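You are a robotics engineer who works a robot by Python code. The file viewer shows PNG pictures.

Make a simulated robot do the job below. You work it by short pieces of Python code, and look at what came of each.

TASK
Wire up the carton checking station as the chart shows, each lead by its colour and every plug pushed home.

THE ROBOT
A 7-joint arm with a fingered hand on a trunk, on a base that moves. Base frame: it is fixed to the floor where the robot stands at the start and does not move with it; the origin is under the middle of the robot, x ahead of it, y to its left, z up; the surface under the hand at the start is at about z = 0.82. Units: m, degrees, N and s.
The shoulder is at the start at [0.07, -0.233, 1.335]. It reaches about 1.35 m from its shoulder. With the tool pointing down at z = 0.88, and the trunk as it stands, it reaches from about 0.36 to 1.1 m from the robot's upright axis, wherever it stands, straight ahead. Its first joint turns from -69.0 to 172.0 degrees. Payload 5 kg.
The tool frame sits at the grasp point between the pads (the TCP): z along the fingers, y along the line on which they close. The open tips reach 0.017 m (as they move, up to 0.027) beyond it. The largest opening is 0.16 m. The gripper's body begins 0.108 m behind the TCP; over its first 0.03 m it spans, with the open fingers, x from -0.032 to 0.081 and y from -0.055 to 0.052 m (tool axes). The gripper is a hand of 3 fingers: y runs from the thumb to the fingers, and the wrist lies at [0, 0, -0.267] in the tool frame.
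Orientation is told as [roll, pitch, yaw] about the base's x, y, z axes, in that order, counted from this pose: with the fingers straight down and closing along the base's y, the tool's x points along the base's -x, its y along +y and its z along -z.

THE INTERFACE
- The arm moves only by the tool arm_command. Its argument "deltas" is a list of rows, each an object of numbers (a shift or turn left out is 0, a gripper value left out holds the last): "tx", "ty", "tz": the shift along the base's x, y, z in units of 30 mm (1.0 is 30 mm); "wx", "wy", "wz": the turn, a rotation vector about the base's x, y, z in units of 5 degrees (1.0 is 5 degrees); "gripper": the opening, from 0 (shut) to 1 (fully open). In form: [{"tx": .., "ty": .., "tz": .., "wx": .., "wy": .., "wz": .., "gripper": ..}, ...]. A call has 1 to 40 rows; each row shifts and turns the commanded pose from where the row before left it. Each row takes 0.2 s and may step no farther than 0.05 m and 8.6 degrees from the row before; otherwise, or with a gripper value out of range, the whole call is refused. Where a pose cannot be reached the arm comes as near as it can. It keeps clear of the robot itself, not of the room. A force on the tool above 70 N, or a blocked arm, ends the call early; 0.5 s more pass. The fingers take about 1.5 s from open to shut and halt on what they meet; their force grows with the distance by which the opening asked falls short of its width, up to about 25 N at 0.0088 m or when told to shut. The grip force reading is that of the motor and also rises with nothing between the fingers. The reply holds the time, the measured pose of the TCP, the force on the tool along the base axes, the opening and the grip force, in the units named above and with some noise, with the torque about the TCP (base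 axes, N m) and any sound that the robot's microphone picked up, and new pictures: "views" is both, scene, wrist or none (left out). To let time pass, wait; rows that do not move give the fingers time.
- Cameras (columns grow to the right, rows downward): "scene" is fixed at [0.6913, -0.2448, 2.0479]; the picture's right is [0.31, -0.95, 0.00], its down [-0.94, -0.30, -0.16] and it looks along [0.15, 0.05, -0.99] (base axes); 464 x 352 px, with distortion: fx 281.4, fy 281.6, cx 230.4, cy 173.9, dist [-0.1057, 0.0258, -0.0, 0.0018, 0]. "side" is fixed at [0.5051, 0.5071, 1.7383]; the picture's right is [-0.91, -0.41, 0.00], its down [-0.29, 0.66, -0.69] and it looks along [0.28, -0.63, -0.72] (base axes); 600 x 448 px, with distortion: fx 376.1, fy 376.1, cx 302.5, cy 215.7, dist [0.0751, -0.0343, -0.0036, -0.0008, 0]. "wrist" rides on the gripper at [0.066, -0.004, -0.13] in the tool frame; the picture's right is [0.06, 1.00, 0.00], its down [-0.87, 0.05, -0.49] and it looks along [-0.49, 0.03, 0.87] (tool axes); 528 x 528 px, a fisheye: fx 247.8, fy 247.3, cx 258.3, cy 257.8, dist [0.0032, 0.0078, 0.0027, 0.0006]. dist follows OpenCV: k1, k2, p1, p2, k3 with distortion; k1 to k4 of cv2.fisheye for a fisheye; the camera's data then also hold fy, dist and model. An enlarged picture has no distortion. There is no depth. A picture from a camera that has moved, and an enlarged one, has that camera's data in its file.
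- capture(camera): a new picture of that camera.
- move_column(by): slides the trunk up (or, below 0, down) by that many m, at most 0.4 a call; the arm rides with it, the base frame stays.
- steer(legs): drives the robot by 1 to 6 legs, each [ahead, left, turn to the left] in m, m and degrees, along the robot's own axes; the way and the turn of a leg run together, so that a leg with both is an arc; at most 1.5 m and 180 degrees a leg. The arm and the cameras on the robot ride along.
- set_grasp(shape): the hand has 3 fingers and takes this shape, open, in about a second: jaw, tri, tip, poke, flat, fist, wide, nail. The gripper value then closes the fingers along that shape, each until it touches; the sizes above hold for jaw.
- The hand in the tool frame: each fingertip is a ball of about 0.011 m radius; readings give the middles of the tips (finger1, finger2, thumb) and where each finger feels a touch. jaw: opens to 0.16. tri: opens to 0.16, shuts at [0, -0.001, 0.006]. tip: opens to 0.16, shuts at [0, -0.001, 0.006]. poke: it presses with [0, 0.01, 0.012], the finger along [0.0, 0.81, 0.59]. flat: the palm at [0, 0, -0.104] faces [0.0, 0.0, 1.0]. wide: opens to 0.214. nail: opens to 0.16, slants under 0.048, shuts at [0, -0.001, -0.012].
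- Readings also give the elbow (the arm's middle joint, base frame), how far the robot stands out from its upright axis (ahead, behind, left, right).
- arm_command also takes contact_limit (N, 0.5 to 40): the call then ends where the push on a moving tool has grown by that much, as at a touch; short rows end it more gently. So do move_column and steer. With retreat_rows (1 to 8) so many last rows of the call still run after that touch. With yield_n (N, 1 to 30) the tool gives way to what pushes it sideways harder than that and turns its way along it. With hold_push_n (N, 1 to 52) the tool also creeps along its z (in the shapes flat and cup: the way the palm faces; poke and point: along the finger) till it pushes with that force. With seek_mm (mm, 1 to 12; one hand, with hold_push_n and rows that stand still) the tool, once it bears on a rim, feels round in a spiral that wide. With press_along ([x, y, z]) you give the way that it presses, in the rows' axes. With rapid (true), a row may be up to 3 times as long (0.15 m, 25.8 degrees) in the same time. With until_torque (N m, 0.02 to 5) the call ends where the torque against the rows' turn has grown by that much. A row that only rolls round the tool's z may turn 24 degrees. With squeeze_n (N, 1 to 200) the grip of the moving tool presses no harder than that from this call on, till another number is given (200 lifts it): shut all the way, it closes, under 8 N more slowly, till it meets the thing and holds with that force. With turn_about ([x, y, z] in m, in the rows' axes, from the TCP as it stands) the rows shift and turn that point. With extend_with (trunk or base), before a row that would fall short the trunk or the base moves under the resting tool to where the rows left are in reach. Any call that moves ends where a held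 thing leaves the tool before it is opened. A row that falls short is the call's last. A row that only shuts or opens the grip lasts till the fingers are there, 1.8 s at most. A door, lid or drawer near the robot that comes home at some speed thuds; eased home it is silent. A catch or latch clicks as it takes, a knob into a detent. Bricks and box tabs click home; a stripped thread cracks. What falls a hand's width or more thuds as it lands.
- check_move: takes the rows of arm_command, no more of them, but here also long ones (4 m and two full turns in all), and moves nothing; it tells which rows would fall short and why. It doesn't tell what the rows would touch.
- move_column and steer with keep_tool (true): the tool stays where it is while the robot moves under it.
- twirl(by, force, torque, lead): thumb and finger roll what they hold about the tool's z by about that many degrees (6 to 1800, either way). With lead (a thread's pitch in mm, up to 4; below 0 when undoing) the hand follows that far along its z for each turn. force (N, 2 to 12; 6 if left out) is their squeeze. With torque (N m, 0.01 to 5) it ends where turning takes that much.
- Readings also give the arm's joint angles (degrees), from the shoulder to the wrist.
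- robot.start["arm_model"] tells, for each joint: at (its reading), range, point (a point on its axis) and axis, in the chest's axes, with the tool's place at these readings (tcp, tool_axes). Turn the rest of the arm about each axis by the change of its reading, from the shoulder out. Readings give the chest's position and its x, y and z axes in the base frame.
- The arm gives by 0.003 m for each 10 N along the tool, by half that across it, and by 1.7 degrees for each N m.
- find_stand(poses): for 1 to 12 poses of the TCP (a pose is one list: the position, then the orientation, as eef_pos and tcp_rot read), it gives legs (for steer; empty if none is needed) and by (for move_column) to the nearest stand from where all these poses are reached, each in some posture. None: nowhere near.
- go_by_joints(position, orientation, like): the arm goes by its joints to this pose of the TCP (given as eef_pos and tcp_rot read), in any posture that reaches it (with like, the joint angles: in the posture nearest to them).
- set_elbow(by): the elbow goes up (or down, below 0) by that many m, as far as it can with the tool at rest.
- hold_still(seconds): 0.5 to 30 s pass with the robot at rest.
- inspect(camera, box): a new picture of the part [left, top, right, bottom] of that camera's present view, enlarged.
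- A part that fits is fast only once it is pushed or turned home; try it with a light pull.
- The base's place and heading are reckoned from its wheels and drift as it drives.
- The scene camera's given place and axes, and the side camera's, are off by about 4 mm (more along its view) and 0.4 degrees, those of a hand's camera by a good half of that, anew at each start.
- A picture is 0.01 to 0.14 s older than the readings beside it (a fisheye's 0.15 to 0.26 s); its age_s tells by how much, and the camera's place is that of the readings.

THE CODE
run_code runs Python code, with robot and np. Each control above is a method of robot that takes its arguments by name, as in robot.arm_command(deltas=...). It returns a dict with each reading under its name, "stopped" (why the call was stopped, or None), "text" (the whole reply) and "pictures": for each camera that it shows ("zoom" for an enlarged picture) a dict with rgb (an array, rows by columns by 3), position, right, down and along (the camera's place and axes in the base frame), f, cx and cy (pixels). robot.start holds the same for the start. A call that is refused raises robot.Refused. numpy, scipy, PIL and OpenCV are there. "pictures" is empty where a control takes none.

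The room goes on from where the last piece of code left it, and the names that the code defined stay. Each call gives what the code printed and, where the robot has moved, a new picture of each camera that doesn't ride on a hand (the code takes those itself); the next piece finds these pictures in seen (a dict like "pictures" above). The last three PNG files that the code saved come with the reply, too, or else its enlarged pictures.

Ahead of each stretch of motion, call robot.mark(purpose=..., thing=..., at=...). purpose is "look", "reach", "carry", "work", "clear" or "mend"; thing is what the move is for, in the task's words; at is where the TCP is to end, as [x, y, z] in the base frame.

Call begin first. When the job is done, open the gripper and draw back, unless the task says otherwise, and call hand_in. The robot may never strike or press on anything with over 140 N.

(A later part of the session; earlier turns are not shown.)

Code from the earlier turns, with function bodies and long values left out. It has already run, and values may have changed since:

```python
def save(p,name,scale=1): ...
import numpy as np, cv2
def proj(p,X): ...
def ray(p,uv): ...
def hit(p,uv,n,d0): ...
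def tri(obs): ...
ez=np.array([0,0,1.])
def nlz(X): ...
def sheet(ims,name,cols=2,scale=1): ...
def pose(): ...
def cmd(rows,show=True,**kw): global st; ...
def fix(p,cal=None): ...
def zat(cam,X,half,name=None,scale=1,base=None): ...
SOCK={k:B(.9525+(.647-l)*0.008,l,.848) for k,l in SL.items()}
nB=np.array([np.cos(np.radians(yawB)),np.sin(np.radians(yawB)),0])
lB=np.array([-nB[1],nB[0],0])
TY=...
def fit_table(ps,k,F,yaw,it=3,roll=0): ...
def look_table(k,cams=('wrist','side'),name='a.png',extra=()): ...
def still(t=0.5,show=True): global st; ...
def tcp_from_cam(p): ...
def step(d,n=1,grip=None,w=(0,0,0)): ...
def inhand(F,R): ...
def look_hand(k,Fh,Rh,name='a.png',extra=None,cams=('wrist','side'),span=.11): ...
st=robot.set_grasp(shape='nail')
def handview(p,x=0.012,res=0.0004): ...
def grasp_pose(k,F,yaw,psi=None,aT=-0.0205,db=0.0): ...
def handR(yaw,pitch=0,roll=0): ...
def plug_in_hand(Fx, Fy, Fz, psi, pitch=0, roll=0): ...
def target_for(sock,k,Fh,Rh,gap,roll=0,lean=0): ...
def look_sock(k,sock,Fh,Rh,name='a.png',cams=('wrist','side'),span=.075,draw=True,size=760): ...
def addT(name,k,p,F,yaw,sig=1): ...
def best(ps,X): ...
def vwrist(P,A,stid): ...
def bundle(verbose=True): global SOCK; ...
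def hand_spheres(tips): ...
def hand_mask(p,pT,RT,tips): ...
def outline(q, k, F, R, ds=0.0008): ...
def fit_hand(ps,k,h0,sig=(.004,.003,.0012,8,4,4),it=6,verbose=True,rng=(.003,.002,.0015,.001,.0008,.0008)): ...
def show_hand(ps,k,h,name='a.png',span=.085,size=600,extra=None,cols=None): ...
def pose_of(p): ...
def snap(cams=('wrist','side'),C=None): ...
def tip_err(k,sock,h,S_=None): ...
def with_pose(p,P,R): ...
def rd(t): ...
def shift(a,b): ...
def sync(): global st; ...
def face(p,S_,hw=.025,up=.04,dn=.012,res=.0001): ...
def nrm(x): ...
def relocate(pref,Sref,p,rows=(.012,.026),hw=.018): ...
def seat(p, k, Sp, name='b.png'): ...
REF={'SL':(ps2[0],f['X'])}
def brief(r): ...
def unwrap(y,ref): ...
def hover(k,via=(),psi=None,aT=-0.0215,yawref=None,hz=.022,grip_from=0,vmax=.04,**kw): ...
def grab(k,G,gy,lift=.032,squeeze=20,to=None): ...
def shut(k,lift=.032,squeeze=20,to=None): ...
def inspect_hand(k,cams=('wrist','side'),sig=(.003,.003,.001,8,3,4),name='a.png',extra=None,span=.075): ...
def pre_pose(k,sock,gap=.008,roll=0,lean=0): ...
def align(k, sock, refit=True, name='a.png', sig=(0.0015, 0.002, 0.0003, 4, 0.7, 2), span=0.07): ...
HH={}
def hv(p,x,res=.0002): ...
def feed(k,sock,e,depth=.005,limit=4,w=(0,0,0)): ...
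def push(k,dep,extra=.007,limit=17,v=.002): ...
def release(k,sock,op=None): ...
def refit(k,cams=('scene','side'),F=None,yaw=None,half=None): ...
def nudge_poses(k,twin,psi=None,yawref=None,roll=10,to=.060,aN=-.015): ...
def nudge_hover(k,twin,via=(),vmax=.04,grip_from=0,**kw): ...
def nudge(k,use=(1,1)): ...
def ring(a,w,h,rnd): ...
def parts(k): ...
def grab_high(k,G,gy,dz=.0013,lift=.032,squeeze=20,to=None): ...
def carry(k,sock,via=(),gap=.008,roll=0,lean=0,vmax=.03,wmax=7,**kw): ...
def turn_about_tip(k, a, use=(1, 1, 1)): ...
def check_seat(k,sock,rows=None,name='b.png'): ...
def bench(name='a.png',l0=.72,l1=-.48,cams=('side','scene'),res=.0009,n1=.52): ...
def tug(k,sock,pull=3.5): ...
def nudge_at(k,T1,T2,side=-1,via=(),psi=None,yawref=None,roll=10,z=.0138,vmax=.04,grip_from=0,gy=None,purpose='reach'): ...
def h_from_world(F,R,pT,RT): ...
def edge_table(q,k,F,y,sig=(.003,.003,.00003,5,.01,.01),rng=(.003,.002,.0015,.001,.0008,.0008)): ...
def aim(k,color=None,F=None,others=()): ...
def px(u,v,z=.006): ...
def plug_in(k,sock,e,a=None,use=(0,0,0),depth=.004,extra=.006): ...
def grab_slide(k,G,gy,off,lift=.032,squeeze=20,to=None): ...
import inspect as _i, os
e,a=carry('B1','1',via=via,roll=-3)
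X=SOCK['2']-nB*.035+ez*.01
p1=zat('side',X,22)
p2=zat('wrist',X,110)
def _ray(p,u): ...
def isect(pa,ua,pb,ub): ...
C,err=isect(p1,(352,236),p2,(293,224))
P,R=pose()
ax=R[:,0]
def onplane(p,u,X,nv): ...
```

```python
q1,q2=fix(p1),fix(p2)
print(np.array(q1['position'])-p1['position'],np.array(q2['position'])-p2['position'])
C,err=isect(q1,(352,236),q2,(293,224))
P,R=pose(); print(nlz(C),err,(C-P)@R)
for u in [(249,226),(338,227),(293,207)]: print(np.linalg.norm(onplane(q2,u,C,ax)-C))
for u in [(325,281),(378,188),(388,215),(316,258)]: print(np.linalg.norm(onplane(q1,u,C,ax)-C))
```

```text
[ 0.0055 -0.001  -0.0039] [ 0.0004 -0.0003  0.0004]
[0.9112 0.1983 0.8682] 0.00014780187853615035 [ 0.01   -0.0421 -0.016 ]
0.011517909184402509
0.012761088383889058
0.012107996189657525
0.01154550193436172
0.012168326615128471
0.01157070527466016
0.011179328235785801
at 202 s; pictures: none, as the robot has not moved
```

```python
t=step(np.zeros(3),1,w=nB*5); print(t)
assert abs(np.hypot(t[0].get('wx',0),t[0].get('wy',0))-1)<.01
e2=e.copy(); e2[2]=.0004
dep=feed('B1','1',e2,depth=.004)
print(st['stopped'])
if dep>.002:
    cmd([dict(gripper=0.0)],squeeze_n=25,show=False)
    P0=pose()[0]; d=TY['B']['pl']-dep+.005
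    cmd(step(nB*.004+ez*.0004,3,w=-nB*3)+step(nB*(d-.004),int(np.ceil((d-.004)/.0015)))+[{},{}],contact_limit=17); sync()
    print('hand depth',(dep+(pose()[0]-P0)@nB)*1000,'snap' in st['text'])
    check_seat('B1','1')
else: zat('wrist',SOCK['1']-nB*.008,70,'b.png',1.2)
```

```text
[{'tx': 0.0, 'ty': 0.0, 'tz': 0.0, 'wx': 0.9443763702374811, 'wy': -0.32886664673858323, 'wz': 0.0}]
t 204.3 [0.9244 0.2426 0.8498] [-15.4   2.5  -3.4] F [-0.9  0.2  1. ] T [0.01, -0.01, 0.02] op 0.0042 gf 20.3 elb [ 0.69 -0.04  1.38] q [84, 44, -109, 81, -71, -1, 53] stopped in row 7: the force on the tool changed by as much a touch: [[0.0097, 0.0023, -0.0023], [-0.0158, 0.008, -0.0101], [-0.0033, -0.0077, -0.0076]]
depth mm 0.8
stopped in row 7: the force on the tool changed by as much as was asked; the commanded pose now lies on the row's line, as far along as the tool got
at 204 s; pictures: scene, side, b.png
```

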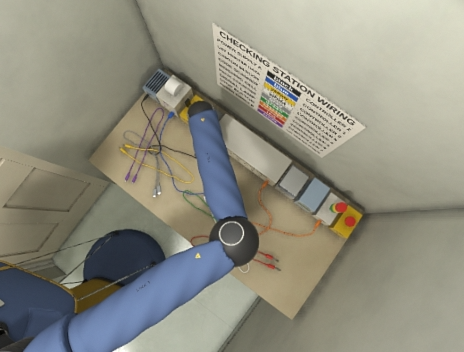

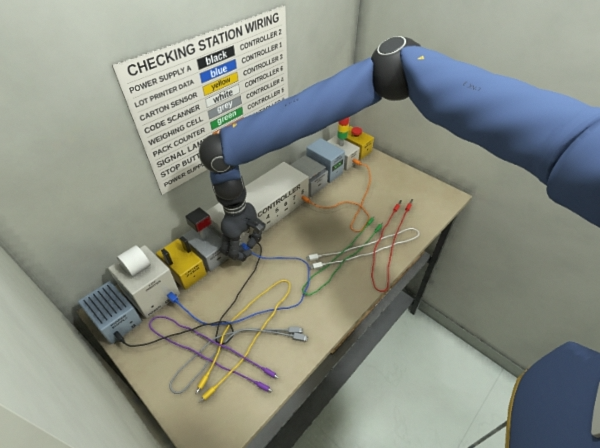

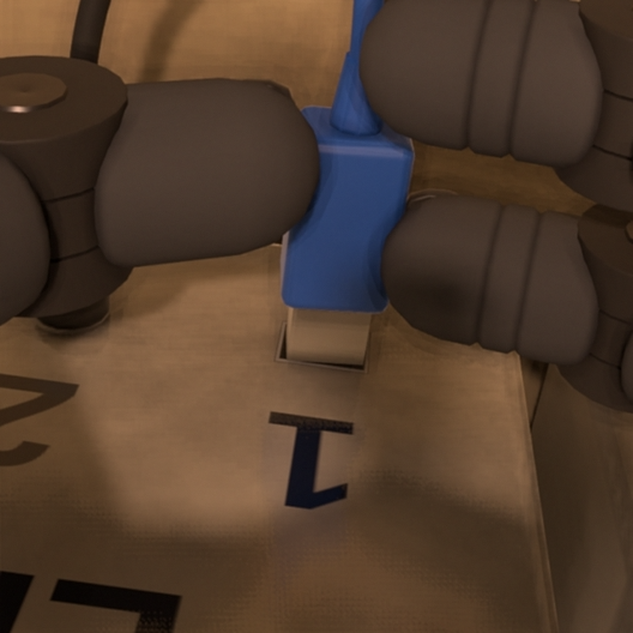

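```python
p=zat('wrist',SOCK['1']-nB*.003,28,'b.png',1.3)
e,a=align('B1','1'); print(e,a)
```

```text
hand fit F [-24.9  -1.8  -5. ] psi,pitch,roll [3.9 1.6 1.2] tip [-36.9  -2.6  -5.3] +- [0.3 0.1 0.3] [0.3 0.6 1.2]
socket seen off by [0.  4.7 4. ] size [7.8 2.8]
tip-socket n,l,z [-1.1 -3.4 -0.8] yaw,pitch,roll -0.1 -0.7 -2.2
[-0.0011 -0.0034 -0.0008] [-0.1063 -0.7442 -2.2393]
at 204 s; pictures: b.png, a.png
```

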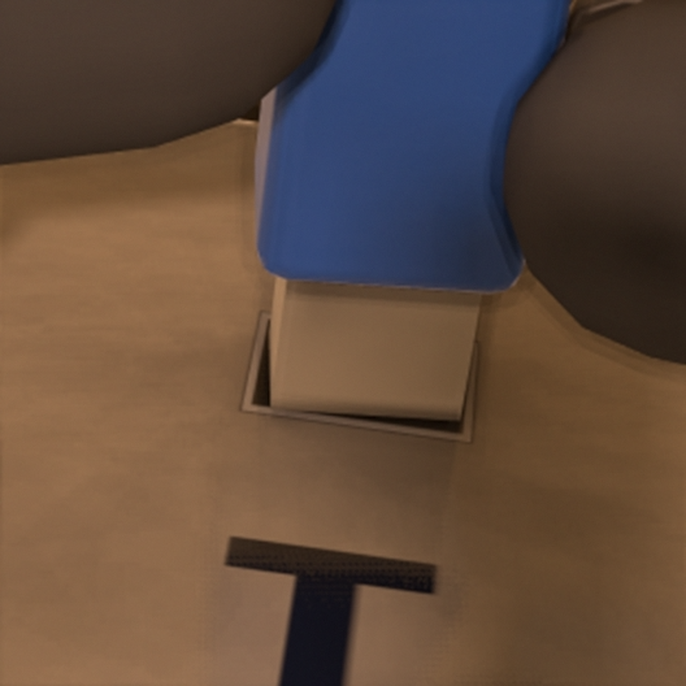

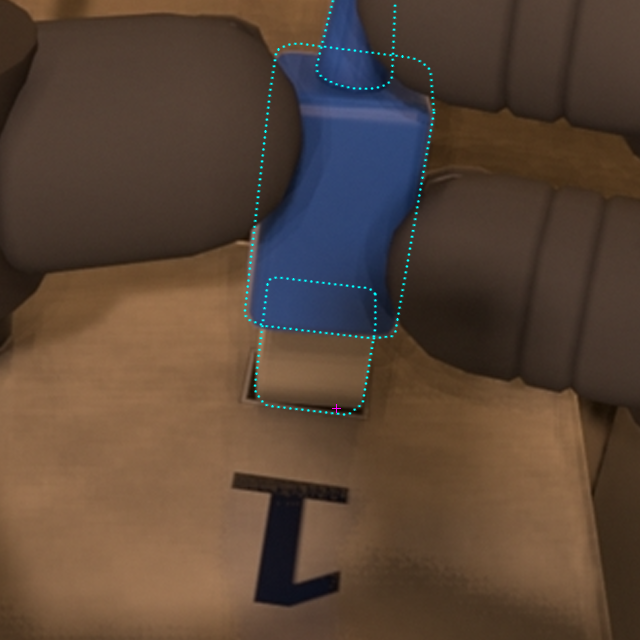

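```python
P0=pose()[0]
cmd(step(-nB*.0006-lB*.0003,2,w=nB*2.6)+[{}]+step(nB*.0052,3),contact_limit=4.5); sync()
dep=.0003+(pose()[0]-P0)@nB; print('dep',dep*1000,st['stopped'])
p=zat('wrist',SOCK['1']-nB*.003,28,'b.png',1.3); os.remove('a.png')
```

```text
t 205.9 [0.9247 0.2427 0.8501] [-15.4   2.4  -0.9] F [-0.9  0.7 -0.1] T [0.0, 0.01, 0.02] op 0.0041 gf 20.3 elb [ 0.68 -0.05  1.38] q [84, 45, -108, 81, -69, 0, 52] stopped in row 5: the force on the tool changed by as much a touch: [[0.0099, 0.0025, -0.0031], [-0.0145, 0.0083, -0.01], [-0.0026, -0.0077, -0.007]]
dep 0.8289281810818601 stopped in row 5: the force on the tool changed by as much as was asked; the commanded pose now lies on the row's line, as far along as the tool got
at 206 s; pictures: scene, side, b.png
```

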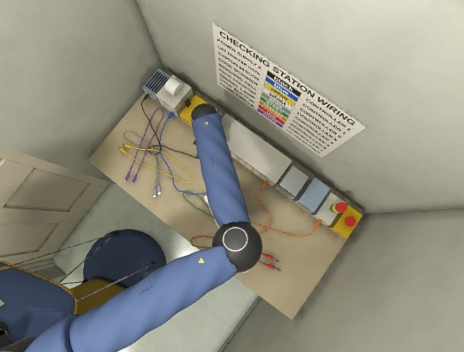

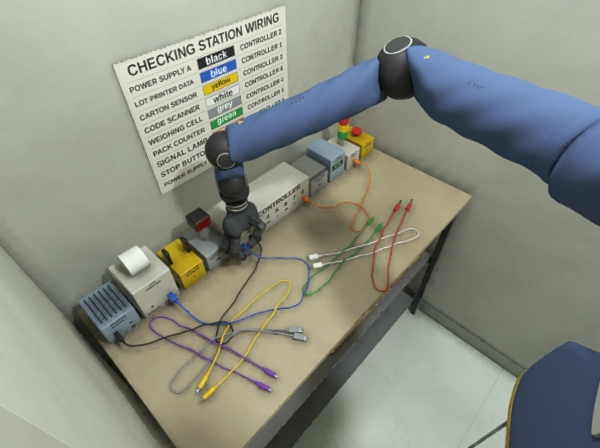

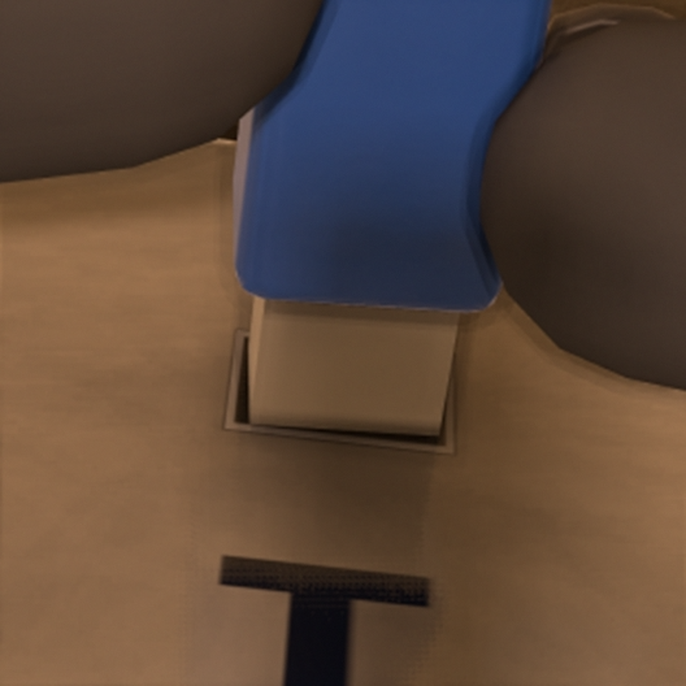

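```python
P0=pose()[0]
cmd(step(-nB*.0005-lB*.0003-ez*.0008,1)+[{}]+step(nB*.005,3),contact_limit=4.5); sync()
dep=.0004+(pose()[0]-P0)@nB; print('dep',dep*1000,st['stopped'])
p=zat('wrist',SOCK['1']-nB*.003,28,'b.png',1.3)
```

```text
t 207.3 [0.9247 0.2429 0.8497] [-15.3   2.4  -0.8] F [-1.1 -0.1  0. ] T [-0.02, -0.04, 0.05] op 0.0041 gf 20.0 elb [ 0.69 -0.05  1.38] q [84, 45, -108, 81, -69, 0, 52] stopped in row 5: the force on the tool changed by as much a touch: [[0.01, 0.0029, -0.0027], [-0.0149, 0.0071, -0.0093], [-0.0028, -0.008, -0.007]]
dep 0.48020944112755004 stopped in row 5: the force on the tool changed by as much as was asked; the commanded pose now lies on the row's line, as far along as the tool got
at 207 s; pictures: scene, side, b.png
```

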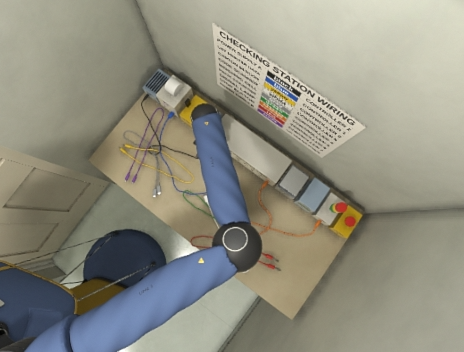

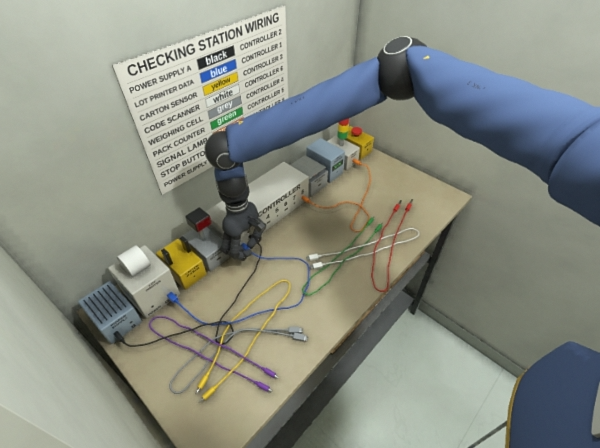

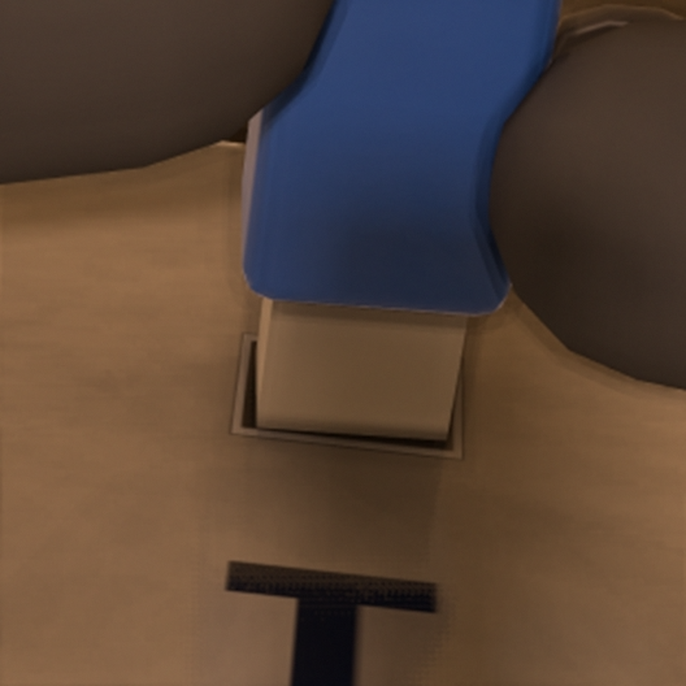

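```python
P0=pose()[0]
cmd(step(nB*.0016,2)+[{},{},{}]); print(st['text'][:900]); sync()
print('moved',(pose()[0]-P0)@nB*1000)
p=zat('wrist',SOCK['1']-nB*.003,28,'b.png',1.3)
```

```text
t 208.4 [0.9249 0.2427 0.8497] [-15.2   2.5  -0.8] F [-4.8  0.9  0.5] T [-0.01, -0.03, 0.04] op 0.0041 gf 20.2 elb [ 0.69 -0.05  1.38] q [84, 45, -108, 81, -69, 0, 52]  touch: [[0.0092, 0.0035, -0.0026], [-0.0146, 0.0081, -0.0101], [-0.0033, -0.0081, -0.0082]]
t: 208.4
eef_pos: [0.9533, -0.075, 0.8497]
tcp_rot: [-0.8, 2.5, -15.2]
wrist_force: [-3.6, 2.6, 0.8]
mean force: [-4.21, 2.47, 0.48]
ft_torque: [-0.01, -0.03, 0.04]
opening: 0.0041
finger_force: 20.2
shape: nail
fingertips: [[0.0149, 0.0095, -0.0113], [-0.0152, 0.0157, -0.0112], [-0.0001, -0.0163, -0.0134]]
touch: [[0.0092, 0.0035, -0.0026], [-0.0146, 0.0081, -0.0101], [-0.0033, -0.0081, -0.0082]]
joint angles: [83.7, 45.1, -107.7, 81.3, -69.4, -0.1, 51.7]
elbow: [0.6297, -0.2755, 1.3826]
joints allow a turn about the tool's z of: [120.0, -230.0]
trunk travel left (down, up): [-0.827, 0.113]
robot x, y, heading: [0.1437, 0.3353, -0.0]
stands out: [0.897, 0.28, 0.28, 0.706]
chest position: [0.1484, 0.3243, 1.4364]
chest axes: [[1.0, -0.0025, -0.0045], [0.0025, 1.0, 0.0045], [0.0045, -0.0046, 1.0]]
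moved 0.14536546083928495
at 208 s; pictures: scene, side, b.png
```

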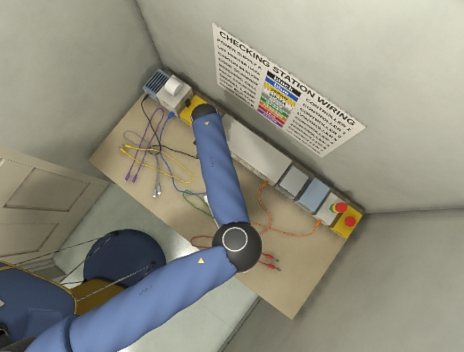

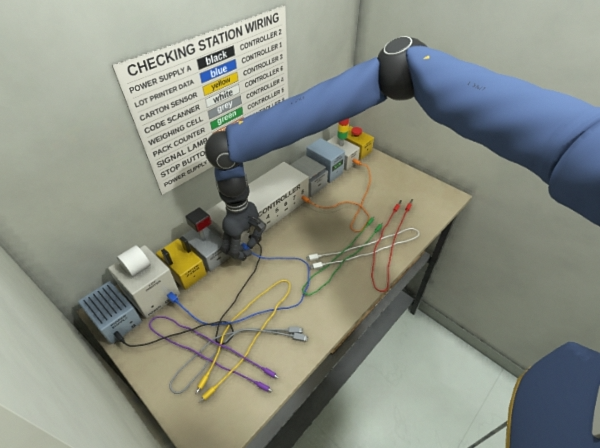

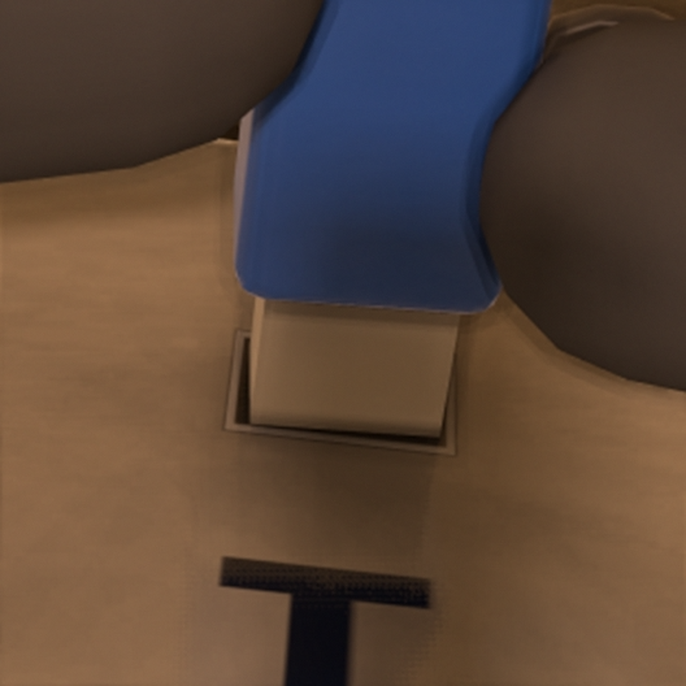

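```python
from PIL import Image
p=zat('wrist',SOCK['1']-nB*.003,16); q=fix(p); im=Image.fromarray(p['rgb']).resize((1056,1056),Image.BICUBIC); a_=np.array(im).astype(float); a_=np.clip(a_*1.8,0,255).astype(np.uint8); save(a_,'b.png')
S0=SOCK['1']
for nm,d in (('n',nB),('l',lB),('z',ez)):
    u=proj(q,np.array([S0+ez*.004,S0+ez*.004+d*.001]))*2; print(nm,u[0].round(1),(u[1]-u[0]).round(2))
```

```text
n [508.5 649.8] [-2.92 20.32]
l [508.5 649.8] [25.17  2.81]
z [508.5 649.8] [-0.97 15.52]
at 208 s; pictures: b.png
```

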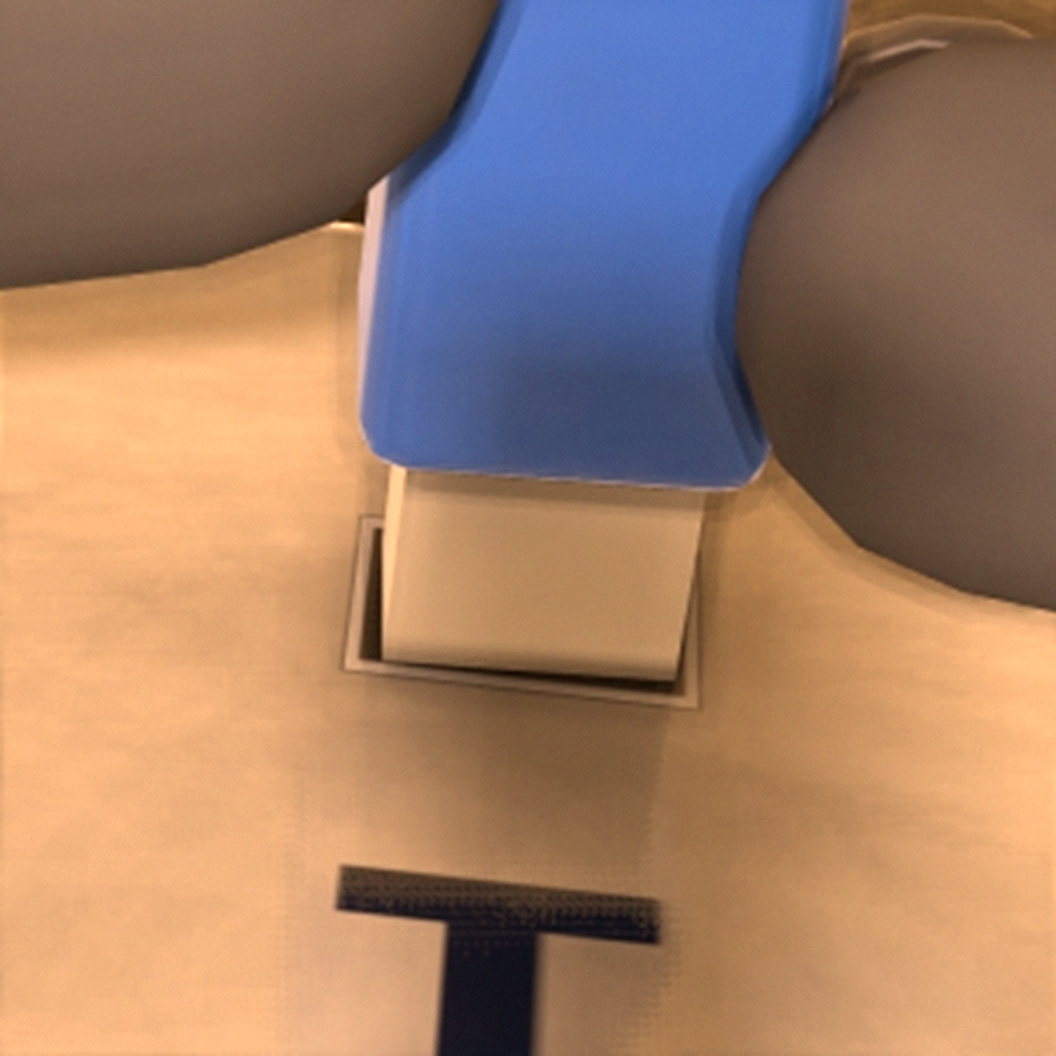

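```python
w,de=turn_about_tip('B1',np.array([0,-2.5,-3.0]),(1,1,1)); print(w,de)
cmd(step(-nB*.003,1)+step(-nB*de[0]-lB*(de[1]-.0002)-ez*de[2],2,w=w)+[{},{}]); sync()
HH['B1'][5]=-3
def tipview(sock,half=16,name='b.png',gain=1.8):
    p=zat('wrist',SOCK[sock]-nB*.003,half); q=fix(p); im=Image.fromarray(p['rgb']).resize((1056,1056),Image.BICUBIC); a_=np.clip(np.array(im).astype(float)*gain,0,255).astype(np.uint8); save(a_,name)
    for nm,d in (('n',nB),('l',lB),('z',ez)):
        u=proj(q,np.array([SOCK[sock]+ez*.004,SOCK[sock]+ez*.004+d*.001]))*2; print(nm,(u[1]-u[0]).round(2),end=' ')
tipview('1')
```

```text
[ 2.011  -3.3475  0.    ] [-0.0002 -0.0002  0.0016]
t 209.5 [0.9241 0.2412 0.8494] [-15.2  -0.2   1.7] F [-1.7 -0.2  1. ] T [-0.04, -0.05, -0.03] op 0.0043 gf 20.0 elb [ 0.68 -0.07  1.38] q [83, 48, -107, 84, -66, -2, 52]  touch: [[0.0095, 0.0026, -0.0034], [-0.0153, 0.0067, -0.01], [-0.0035, -0.0082, -0.0072]]
n [-2.82 19.53] l [25.09  2.05] z [-0.03 16.48]
at 210 s; pictures: scene, side, b.png
```

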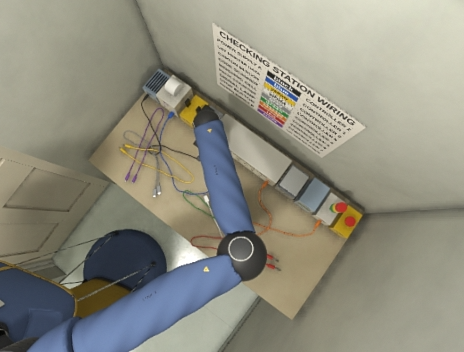

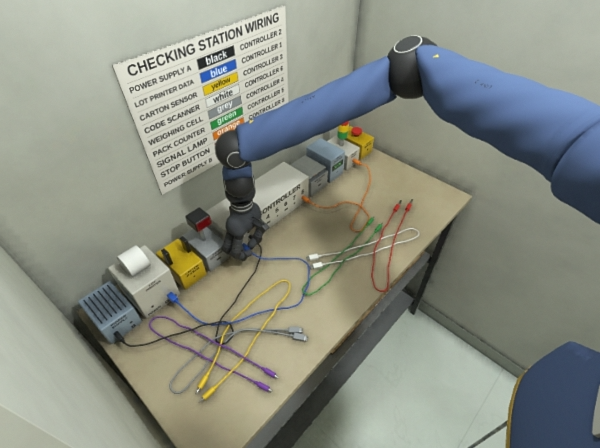

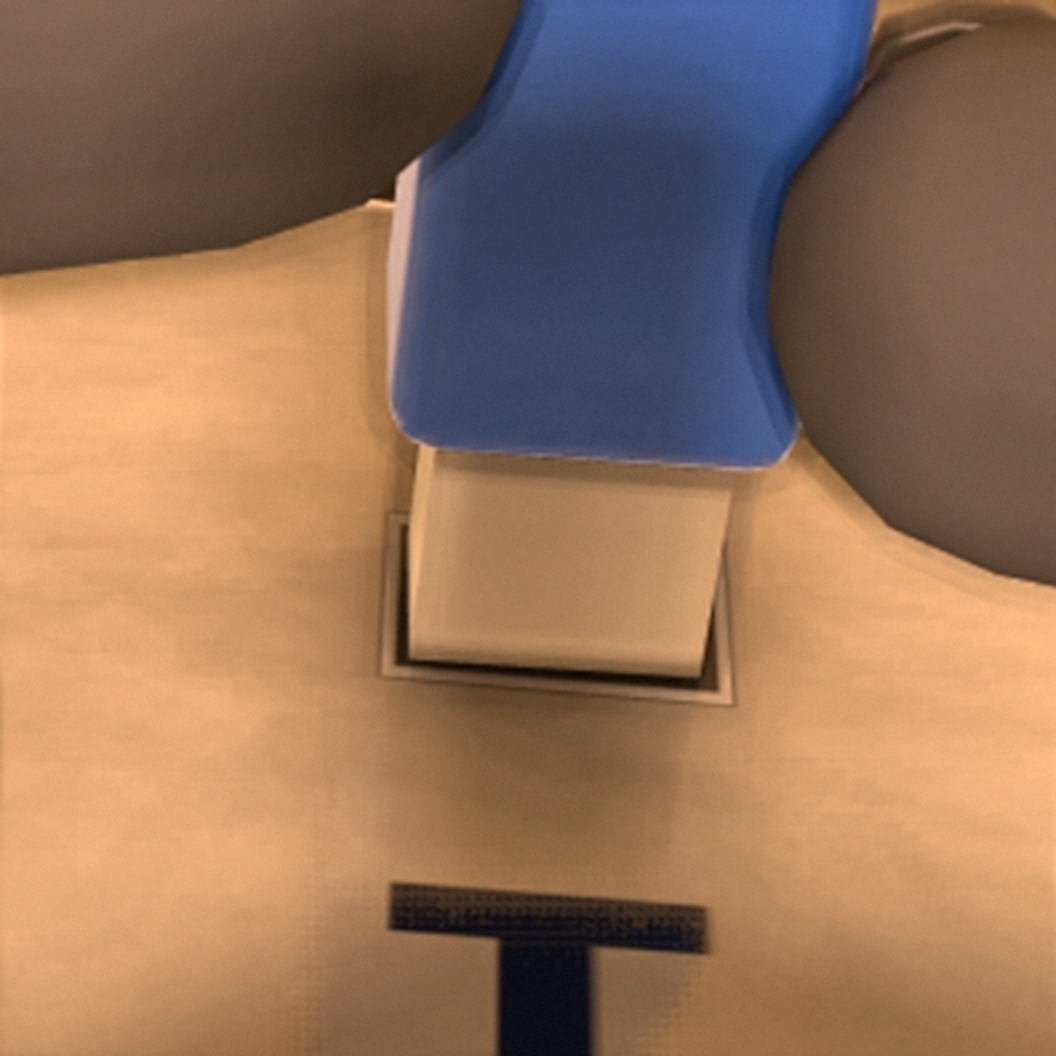

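```python
w,de=turn_about_tip('B1',np.array([0,4.0,0]),(0,1,0)); print(w,de)
P0=pose()[0]
cmd(step(-nB*de[0]-lB*de[1]-ez*de[2]+nB*.0012,2,w=w)+step(nB*.003,2),contact_limit=5); sync()
dep=0+(pose()[0]-P0)@nB; print('dep',dep*1000,st['stopped']); tipview('1')
```

```text
[1.3155 3.7775 0.    ] [ 0.0004 -0.     -0.0026]
t 210.7 [0.9262 0.2415 0.8492] [-15.3   3.4   2.2] F [-4.7 -0.1  3.6] T [-0.08, -0.06, -0.02] op 0.0044 gf 20.0 elb [ 0.68 -0.07  1.37] q [83, 46, -106, 81, -68, 2, 50]  touch: [[0.0098, 0.0035, -0.0023], [-0.0153, 0.008, -0.0097], [-0.0038, -0.0081, -0.0074]]
dep 1.7558836092684504 None
n [-2.86 20.7 ] l [25.23  1.97] z [ 0.43 15.2 ]
at 211 s; pictures: scene, side, b.png
```

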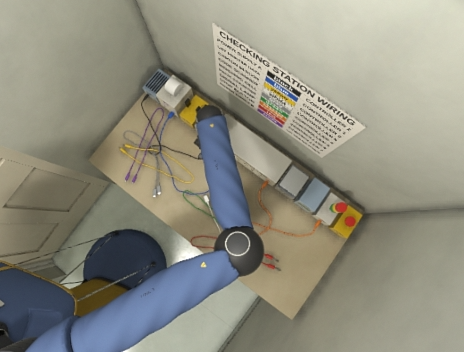

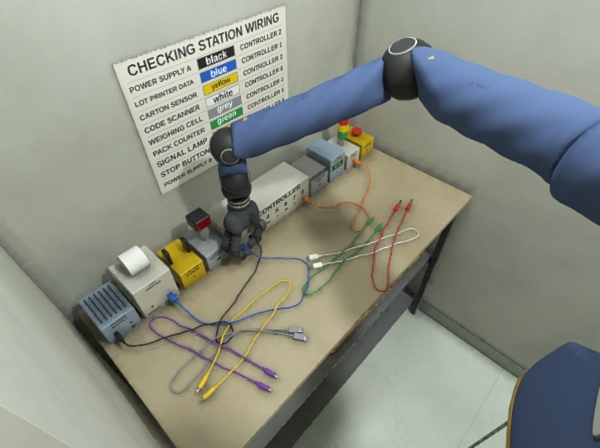

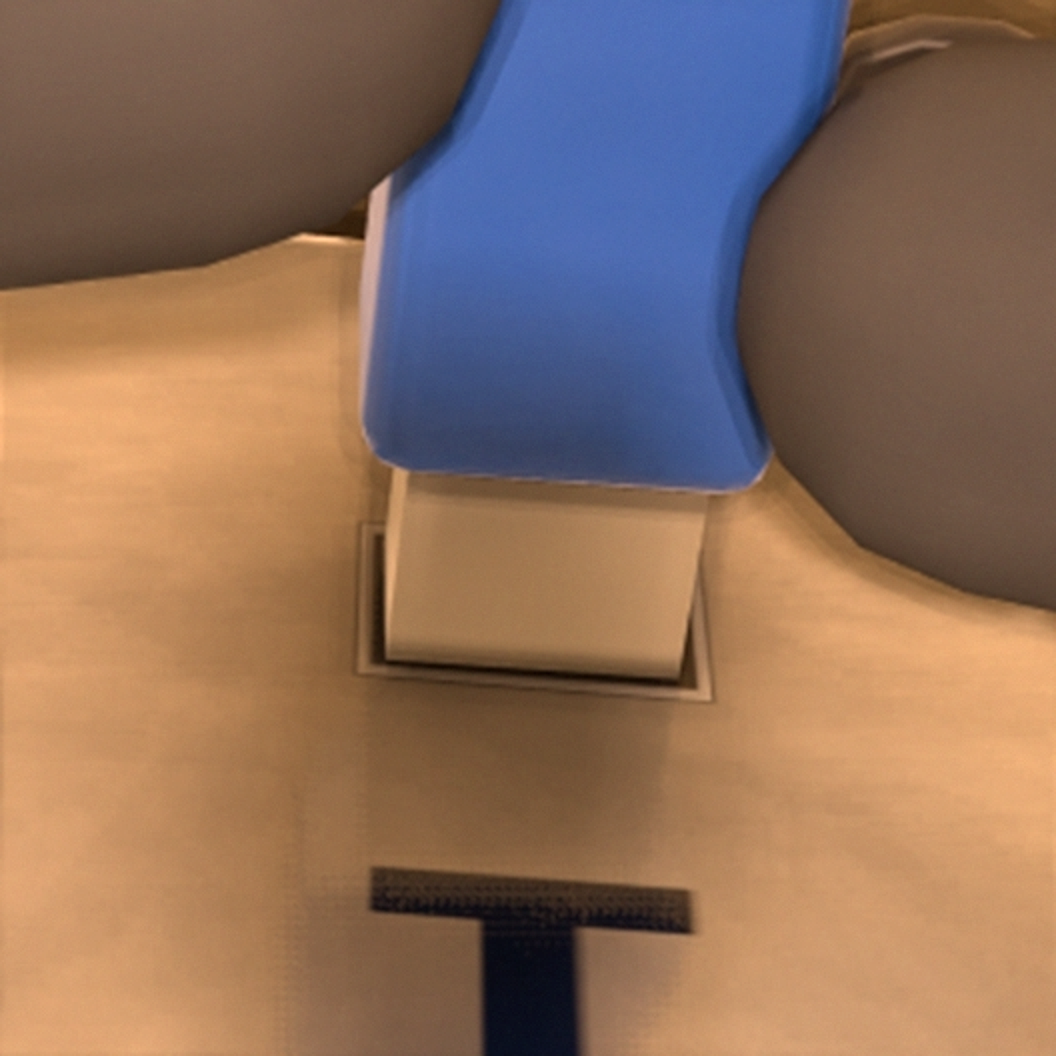

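```python
cmd(step(-nB*.0026+ez*.0016,2)+[{},{}]); sync(); tipview('1')
```

```text
t 211.5 [0.9258 0.2417 0.8502] [-15.3   3.3   2.2] F [0.9 1.8 0.1] T [-0.02, 0.02, 0.1] op 0.0043 gf 19.9 elb [ 0.68 -0.07  1.38] q [83, 46, -106, 81, -68, 2, 50]  touch: [[0.0105, 0.0034, -0.002], [-0.0154, 0.0082, -0.0097], [-0.0021, -0.0067, -0.0079]]
n [-2.9  20.64] l [25.17  1.97] z [ 0.47 15.2 ]
at 212 s; pictures: scene, side, b.png
```

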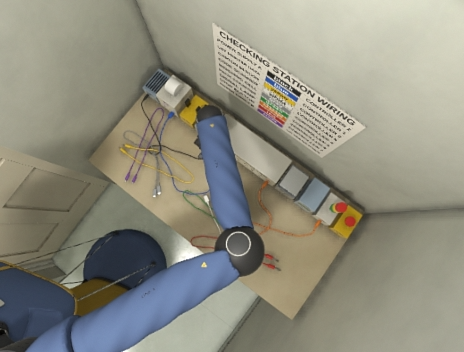

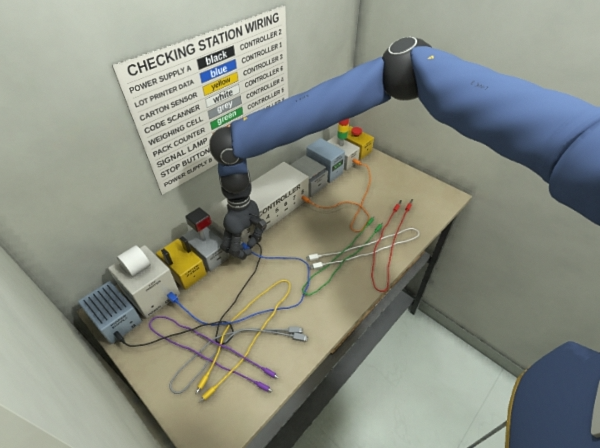

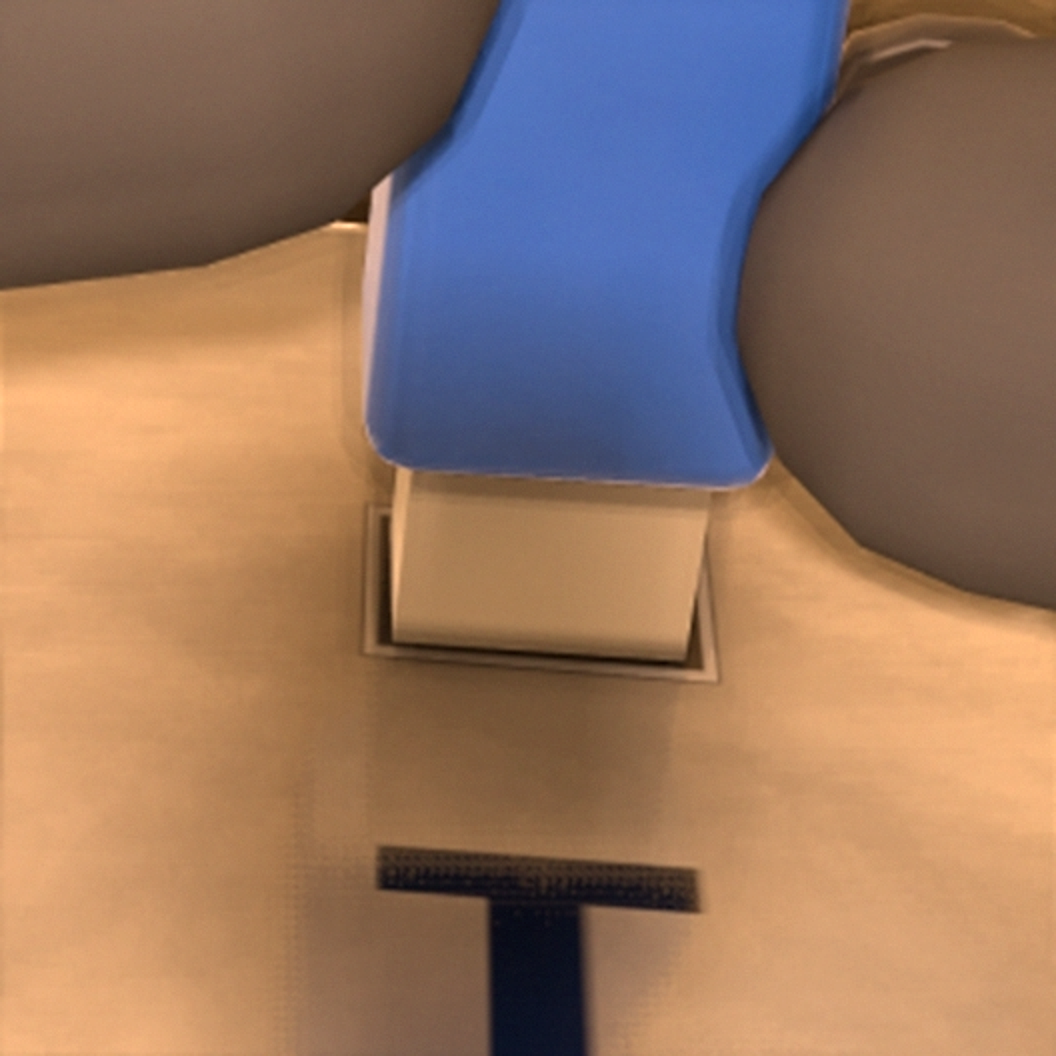

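```python
P0=pose()[0]
cmd(step(nB*.0035+lB*.0004,2)+step(nB*.003+lB*.0004,3,w=-nB*4.5)+[{},{}],contact_limit=14); sync()
print('moved',(pose()[0]-P0)@nB*1000); tipview('1')
```

```text
t 213.1 [0.9293 0.2413 0.8486] [-15.6   3.7  -2.1] F [-9.6 -0.1  1.5] T [0.05, -0.1, 0.03] op 0.0044 gf 19.5 elb [ 0.69 -0.04  1.38] q [84, 44, -108, 79, -71, 1, 51]  touch: [[0.0096, 0.0028, -0.0018], [-0.0137, 0.0067, -0.0098], [-0.001, -0.0081, -0.0089]]
moved 3.1298008271732494
n [-2.96 21.04] l [25.48  3.17] z [-1.47 14.96]
at 213 s; pictures: scene, side, b.png
```

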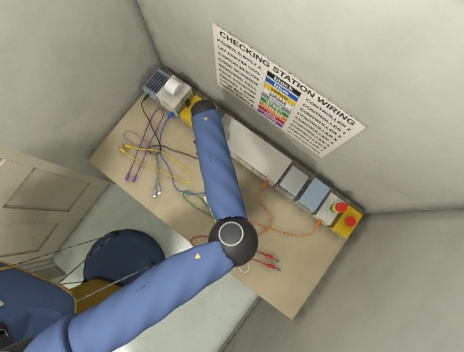

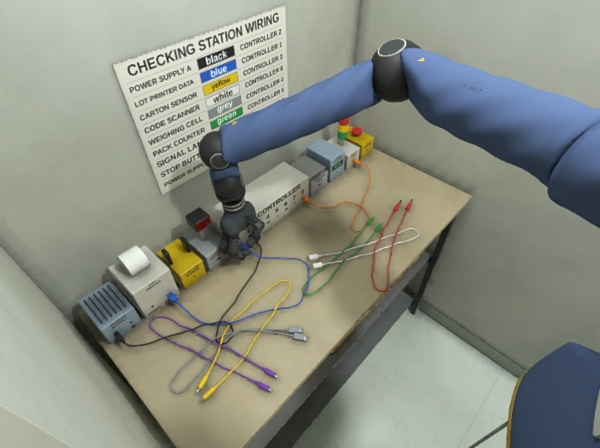

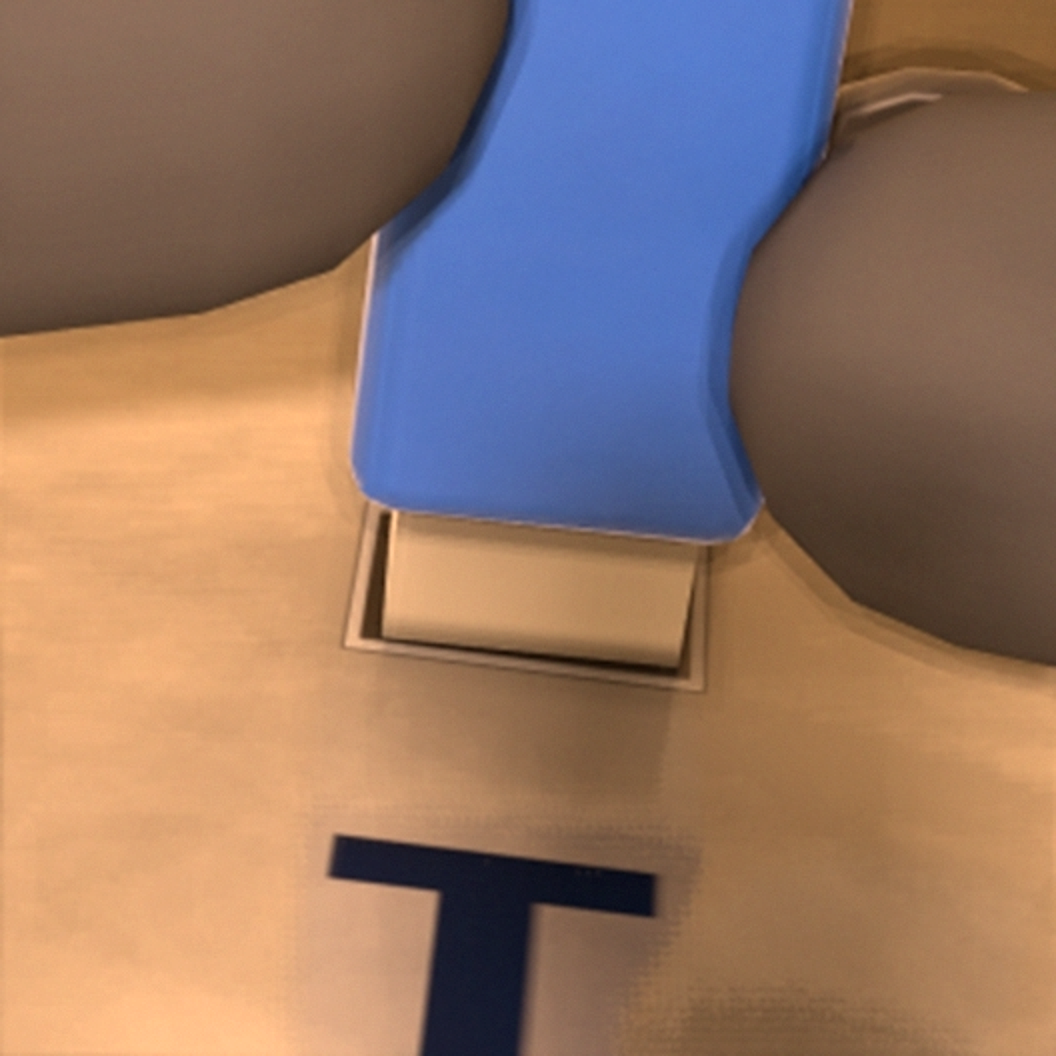

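```python
cmd([dict(gripper=0.0)],squeeze_n=25,show=False)
P0=pose()[0]
cmd(step(nB*.0115+ez*.0005,8)+[{},{}],contact_limit=11); sync()
print('moved',(pose()[0]-P0)@nB*1000,'snap' in st['text']); check_seat('B1','1')
```

```text
t 215.9 [0.9361 0.2425 0.8482] [-15.4   3.5  -2.2] F [-2.3  1.5  0.9] T [0.0, -0.09, 0.05] op 0.004 gf 24.4 elb [ 0.69 -0.04  1.38] q [84, 43, -108, 78, -72, 1, 51] stopped in row 9: the force on the tool changed by as much a touch: [[0.01, 0.003, -0.0025], [-0.0135, 0.0069, -0.0089], [-0.002, -0.0078, -0.0074]] heard: snap
moved 6.723199147061199 True
match 0.96 gap mm 3.2
at 216 s; pictures: scene, side, b.png
```

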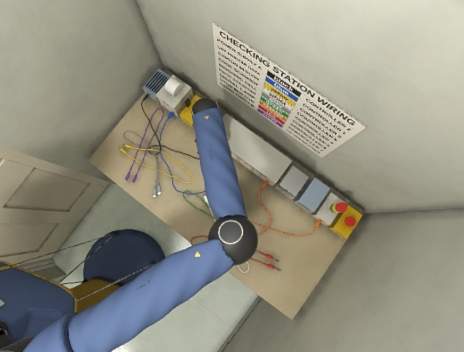

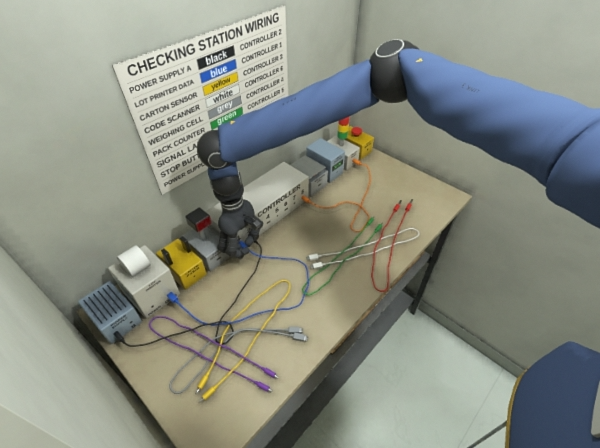

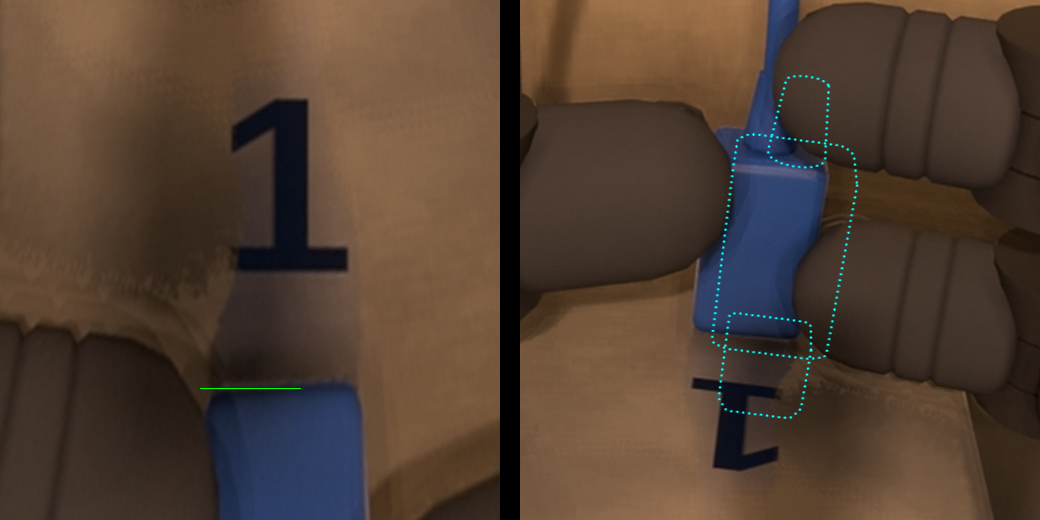

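```python
print(type(REF['1']),len(REF['1']),nlz(REF['1'][1]))
REF['1']=list(REF['1']); REF['1'][1]=REF['1'][1]-lB*.0047-ez*.004
tug('B1','1'); os.remove('b.png')
```

```text
<class 'tuple'> 2 [0.9611 0.2461 0.8566]
t 216.7 [0.9361 0.2425 0.8481] [-15.5   3.4  -2.3] F [-0.6 -0.6  2.8] T [0.0, -0.09, -0.03] op 0.0041 gf 24.7 elb [ 0.69 -0.03  1.38] q [84, 43, -108, 78, -72, 1, 51]  touch: [[0.0106, 0.0032, -0.0026], [-0.014, 0.0068, -0.0092], [-0.0017, -0.0082, -0.0081]]
t 217.6 [0.9359 0.2426 0.8483] [-15.6   3.6  -2.1] F [4.3 0.3 0.3] T [0.03, -0.03, 0.01] op 0.0041 gf 25.1 elb [ 0.69 -0.04  1.38] q [84, 43, -107, 78, -72, 1, 51]  touch: [[0.0101, 0.0031, -0.0016], [-0.0141, 0.0075, -0.0087], [-0.002, -0.008, -0.0081]]
match 0.94 gap mm 0.2
at 218 s; pictures: scene, side, c.png
```

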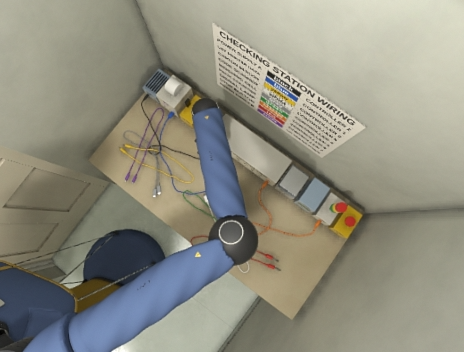

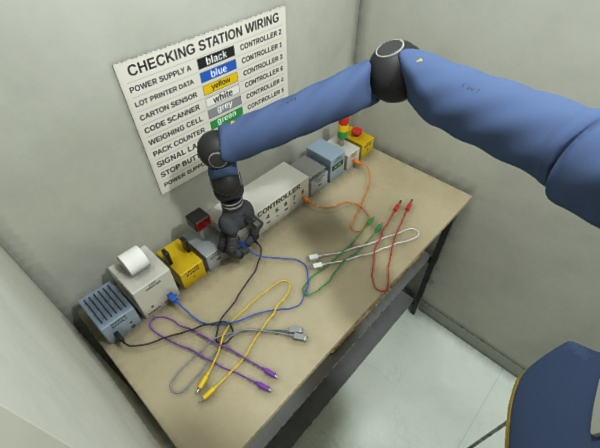

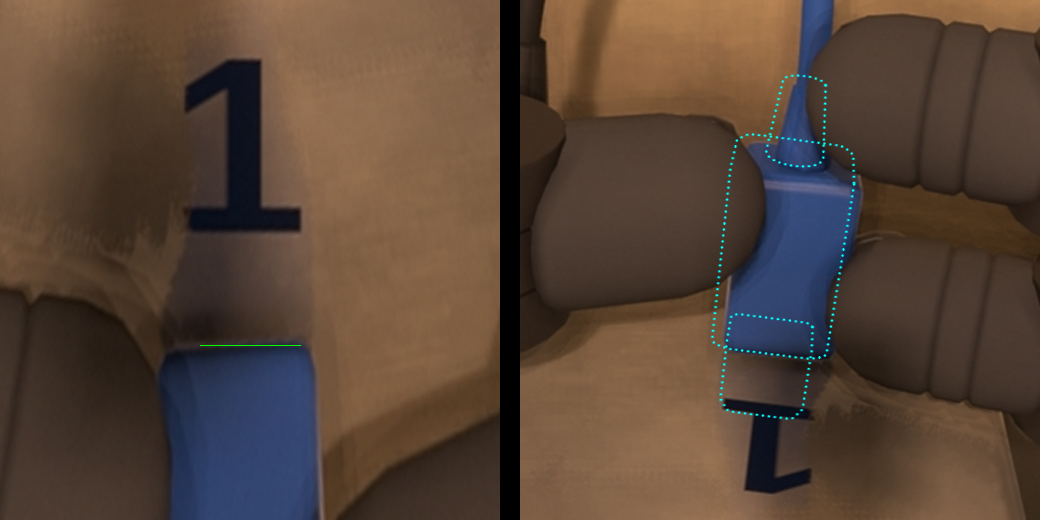

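```python
release('B1','1',op=.018); os.remove('c.png')
bench('a.png')
sh=refit('W1',('side',))+refit('W2',('side',)); sheet(sh,'b.png')
for k in 'OWGNYPKB': print(k,[ (np.ptp(np.array(h),axis=0)*1000).round(1) for h in parts(k+'1')] if isinstance(parts(k+'1'),(list,tuple)) else parts(k+'1'))
```

```text
t 219.7 [0.9358 0.2419 0.8485] [-15.6   3.7  -2.2] F [ 0.8  0.8 -0.2] T [0.0, -0.02, 0.0] op 0.0184 gf 0.0 elb [ 0.69 -0.04  1.38] q [84, 43, -107, 78, -72, 1, 51] 
W1 side [0.7821 0.1228 0.8255] 37.9
W2 side [0.7524 0.1388 0.8255] 38.8
O [array([28., 14., 14.]), array([10. ,  7.6,  7.6]), array([28. ,  6.4,  6.4])]
W [array([28., 16.,  9.]), array([10. ,  7.6,  7.6]), array([10. , 12. ,  4.5])]
G [array([28., 16.,  9.]), array([10. ,  7.6,  7.6]), array([10. , 12. ,  4.5])]
N [array([28., 11., 11.]), array([10. ,  7.6,  7.6]), array([14. ,  3.5,  3.5])]
Y [array([28., 11., 11.]), array([10. ,  7.6,  7.6]), array([14. ,  3.5,  3.5])]
P [array([28., 11., 11.]), array([10. ,  7.6,  7.6]), array([9.5, 5.5, 5.5])]
K [array([28., 11., 11.]), array([10. ,  7.6,  7.6]), array([9.5, 5.5, 5.5])]
B [array([28. , 16. , 12.5]), array([10. ,  7.6,  7.6]), array([12. , 12. ,  8.5])]
at 220 s; pictures: scene, side, a.png, b.png
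```

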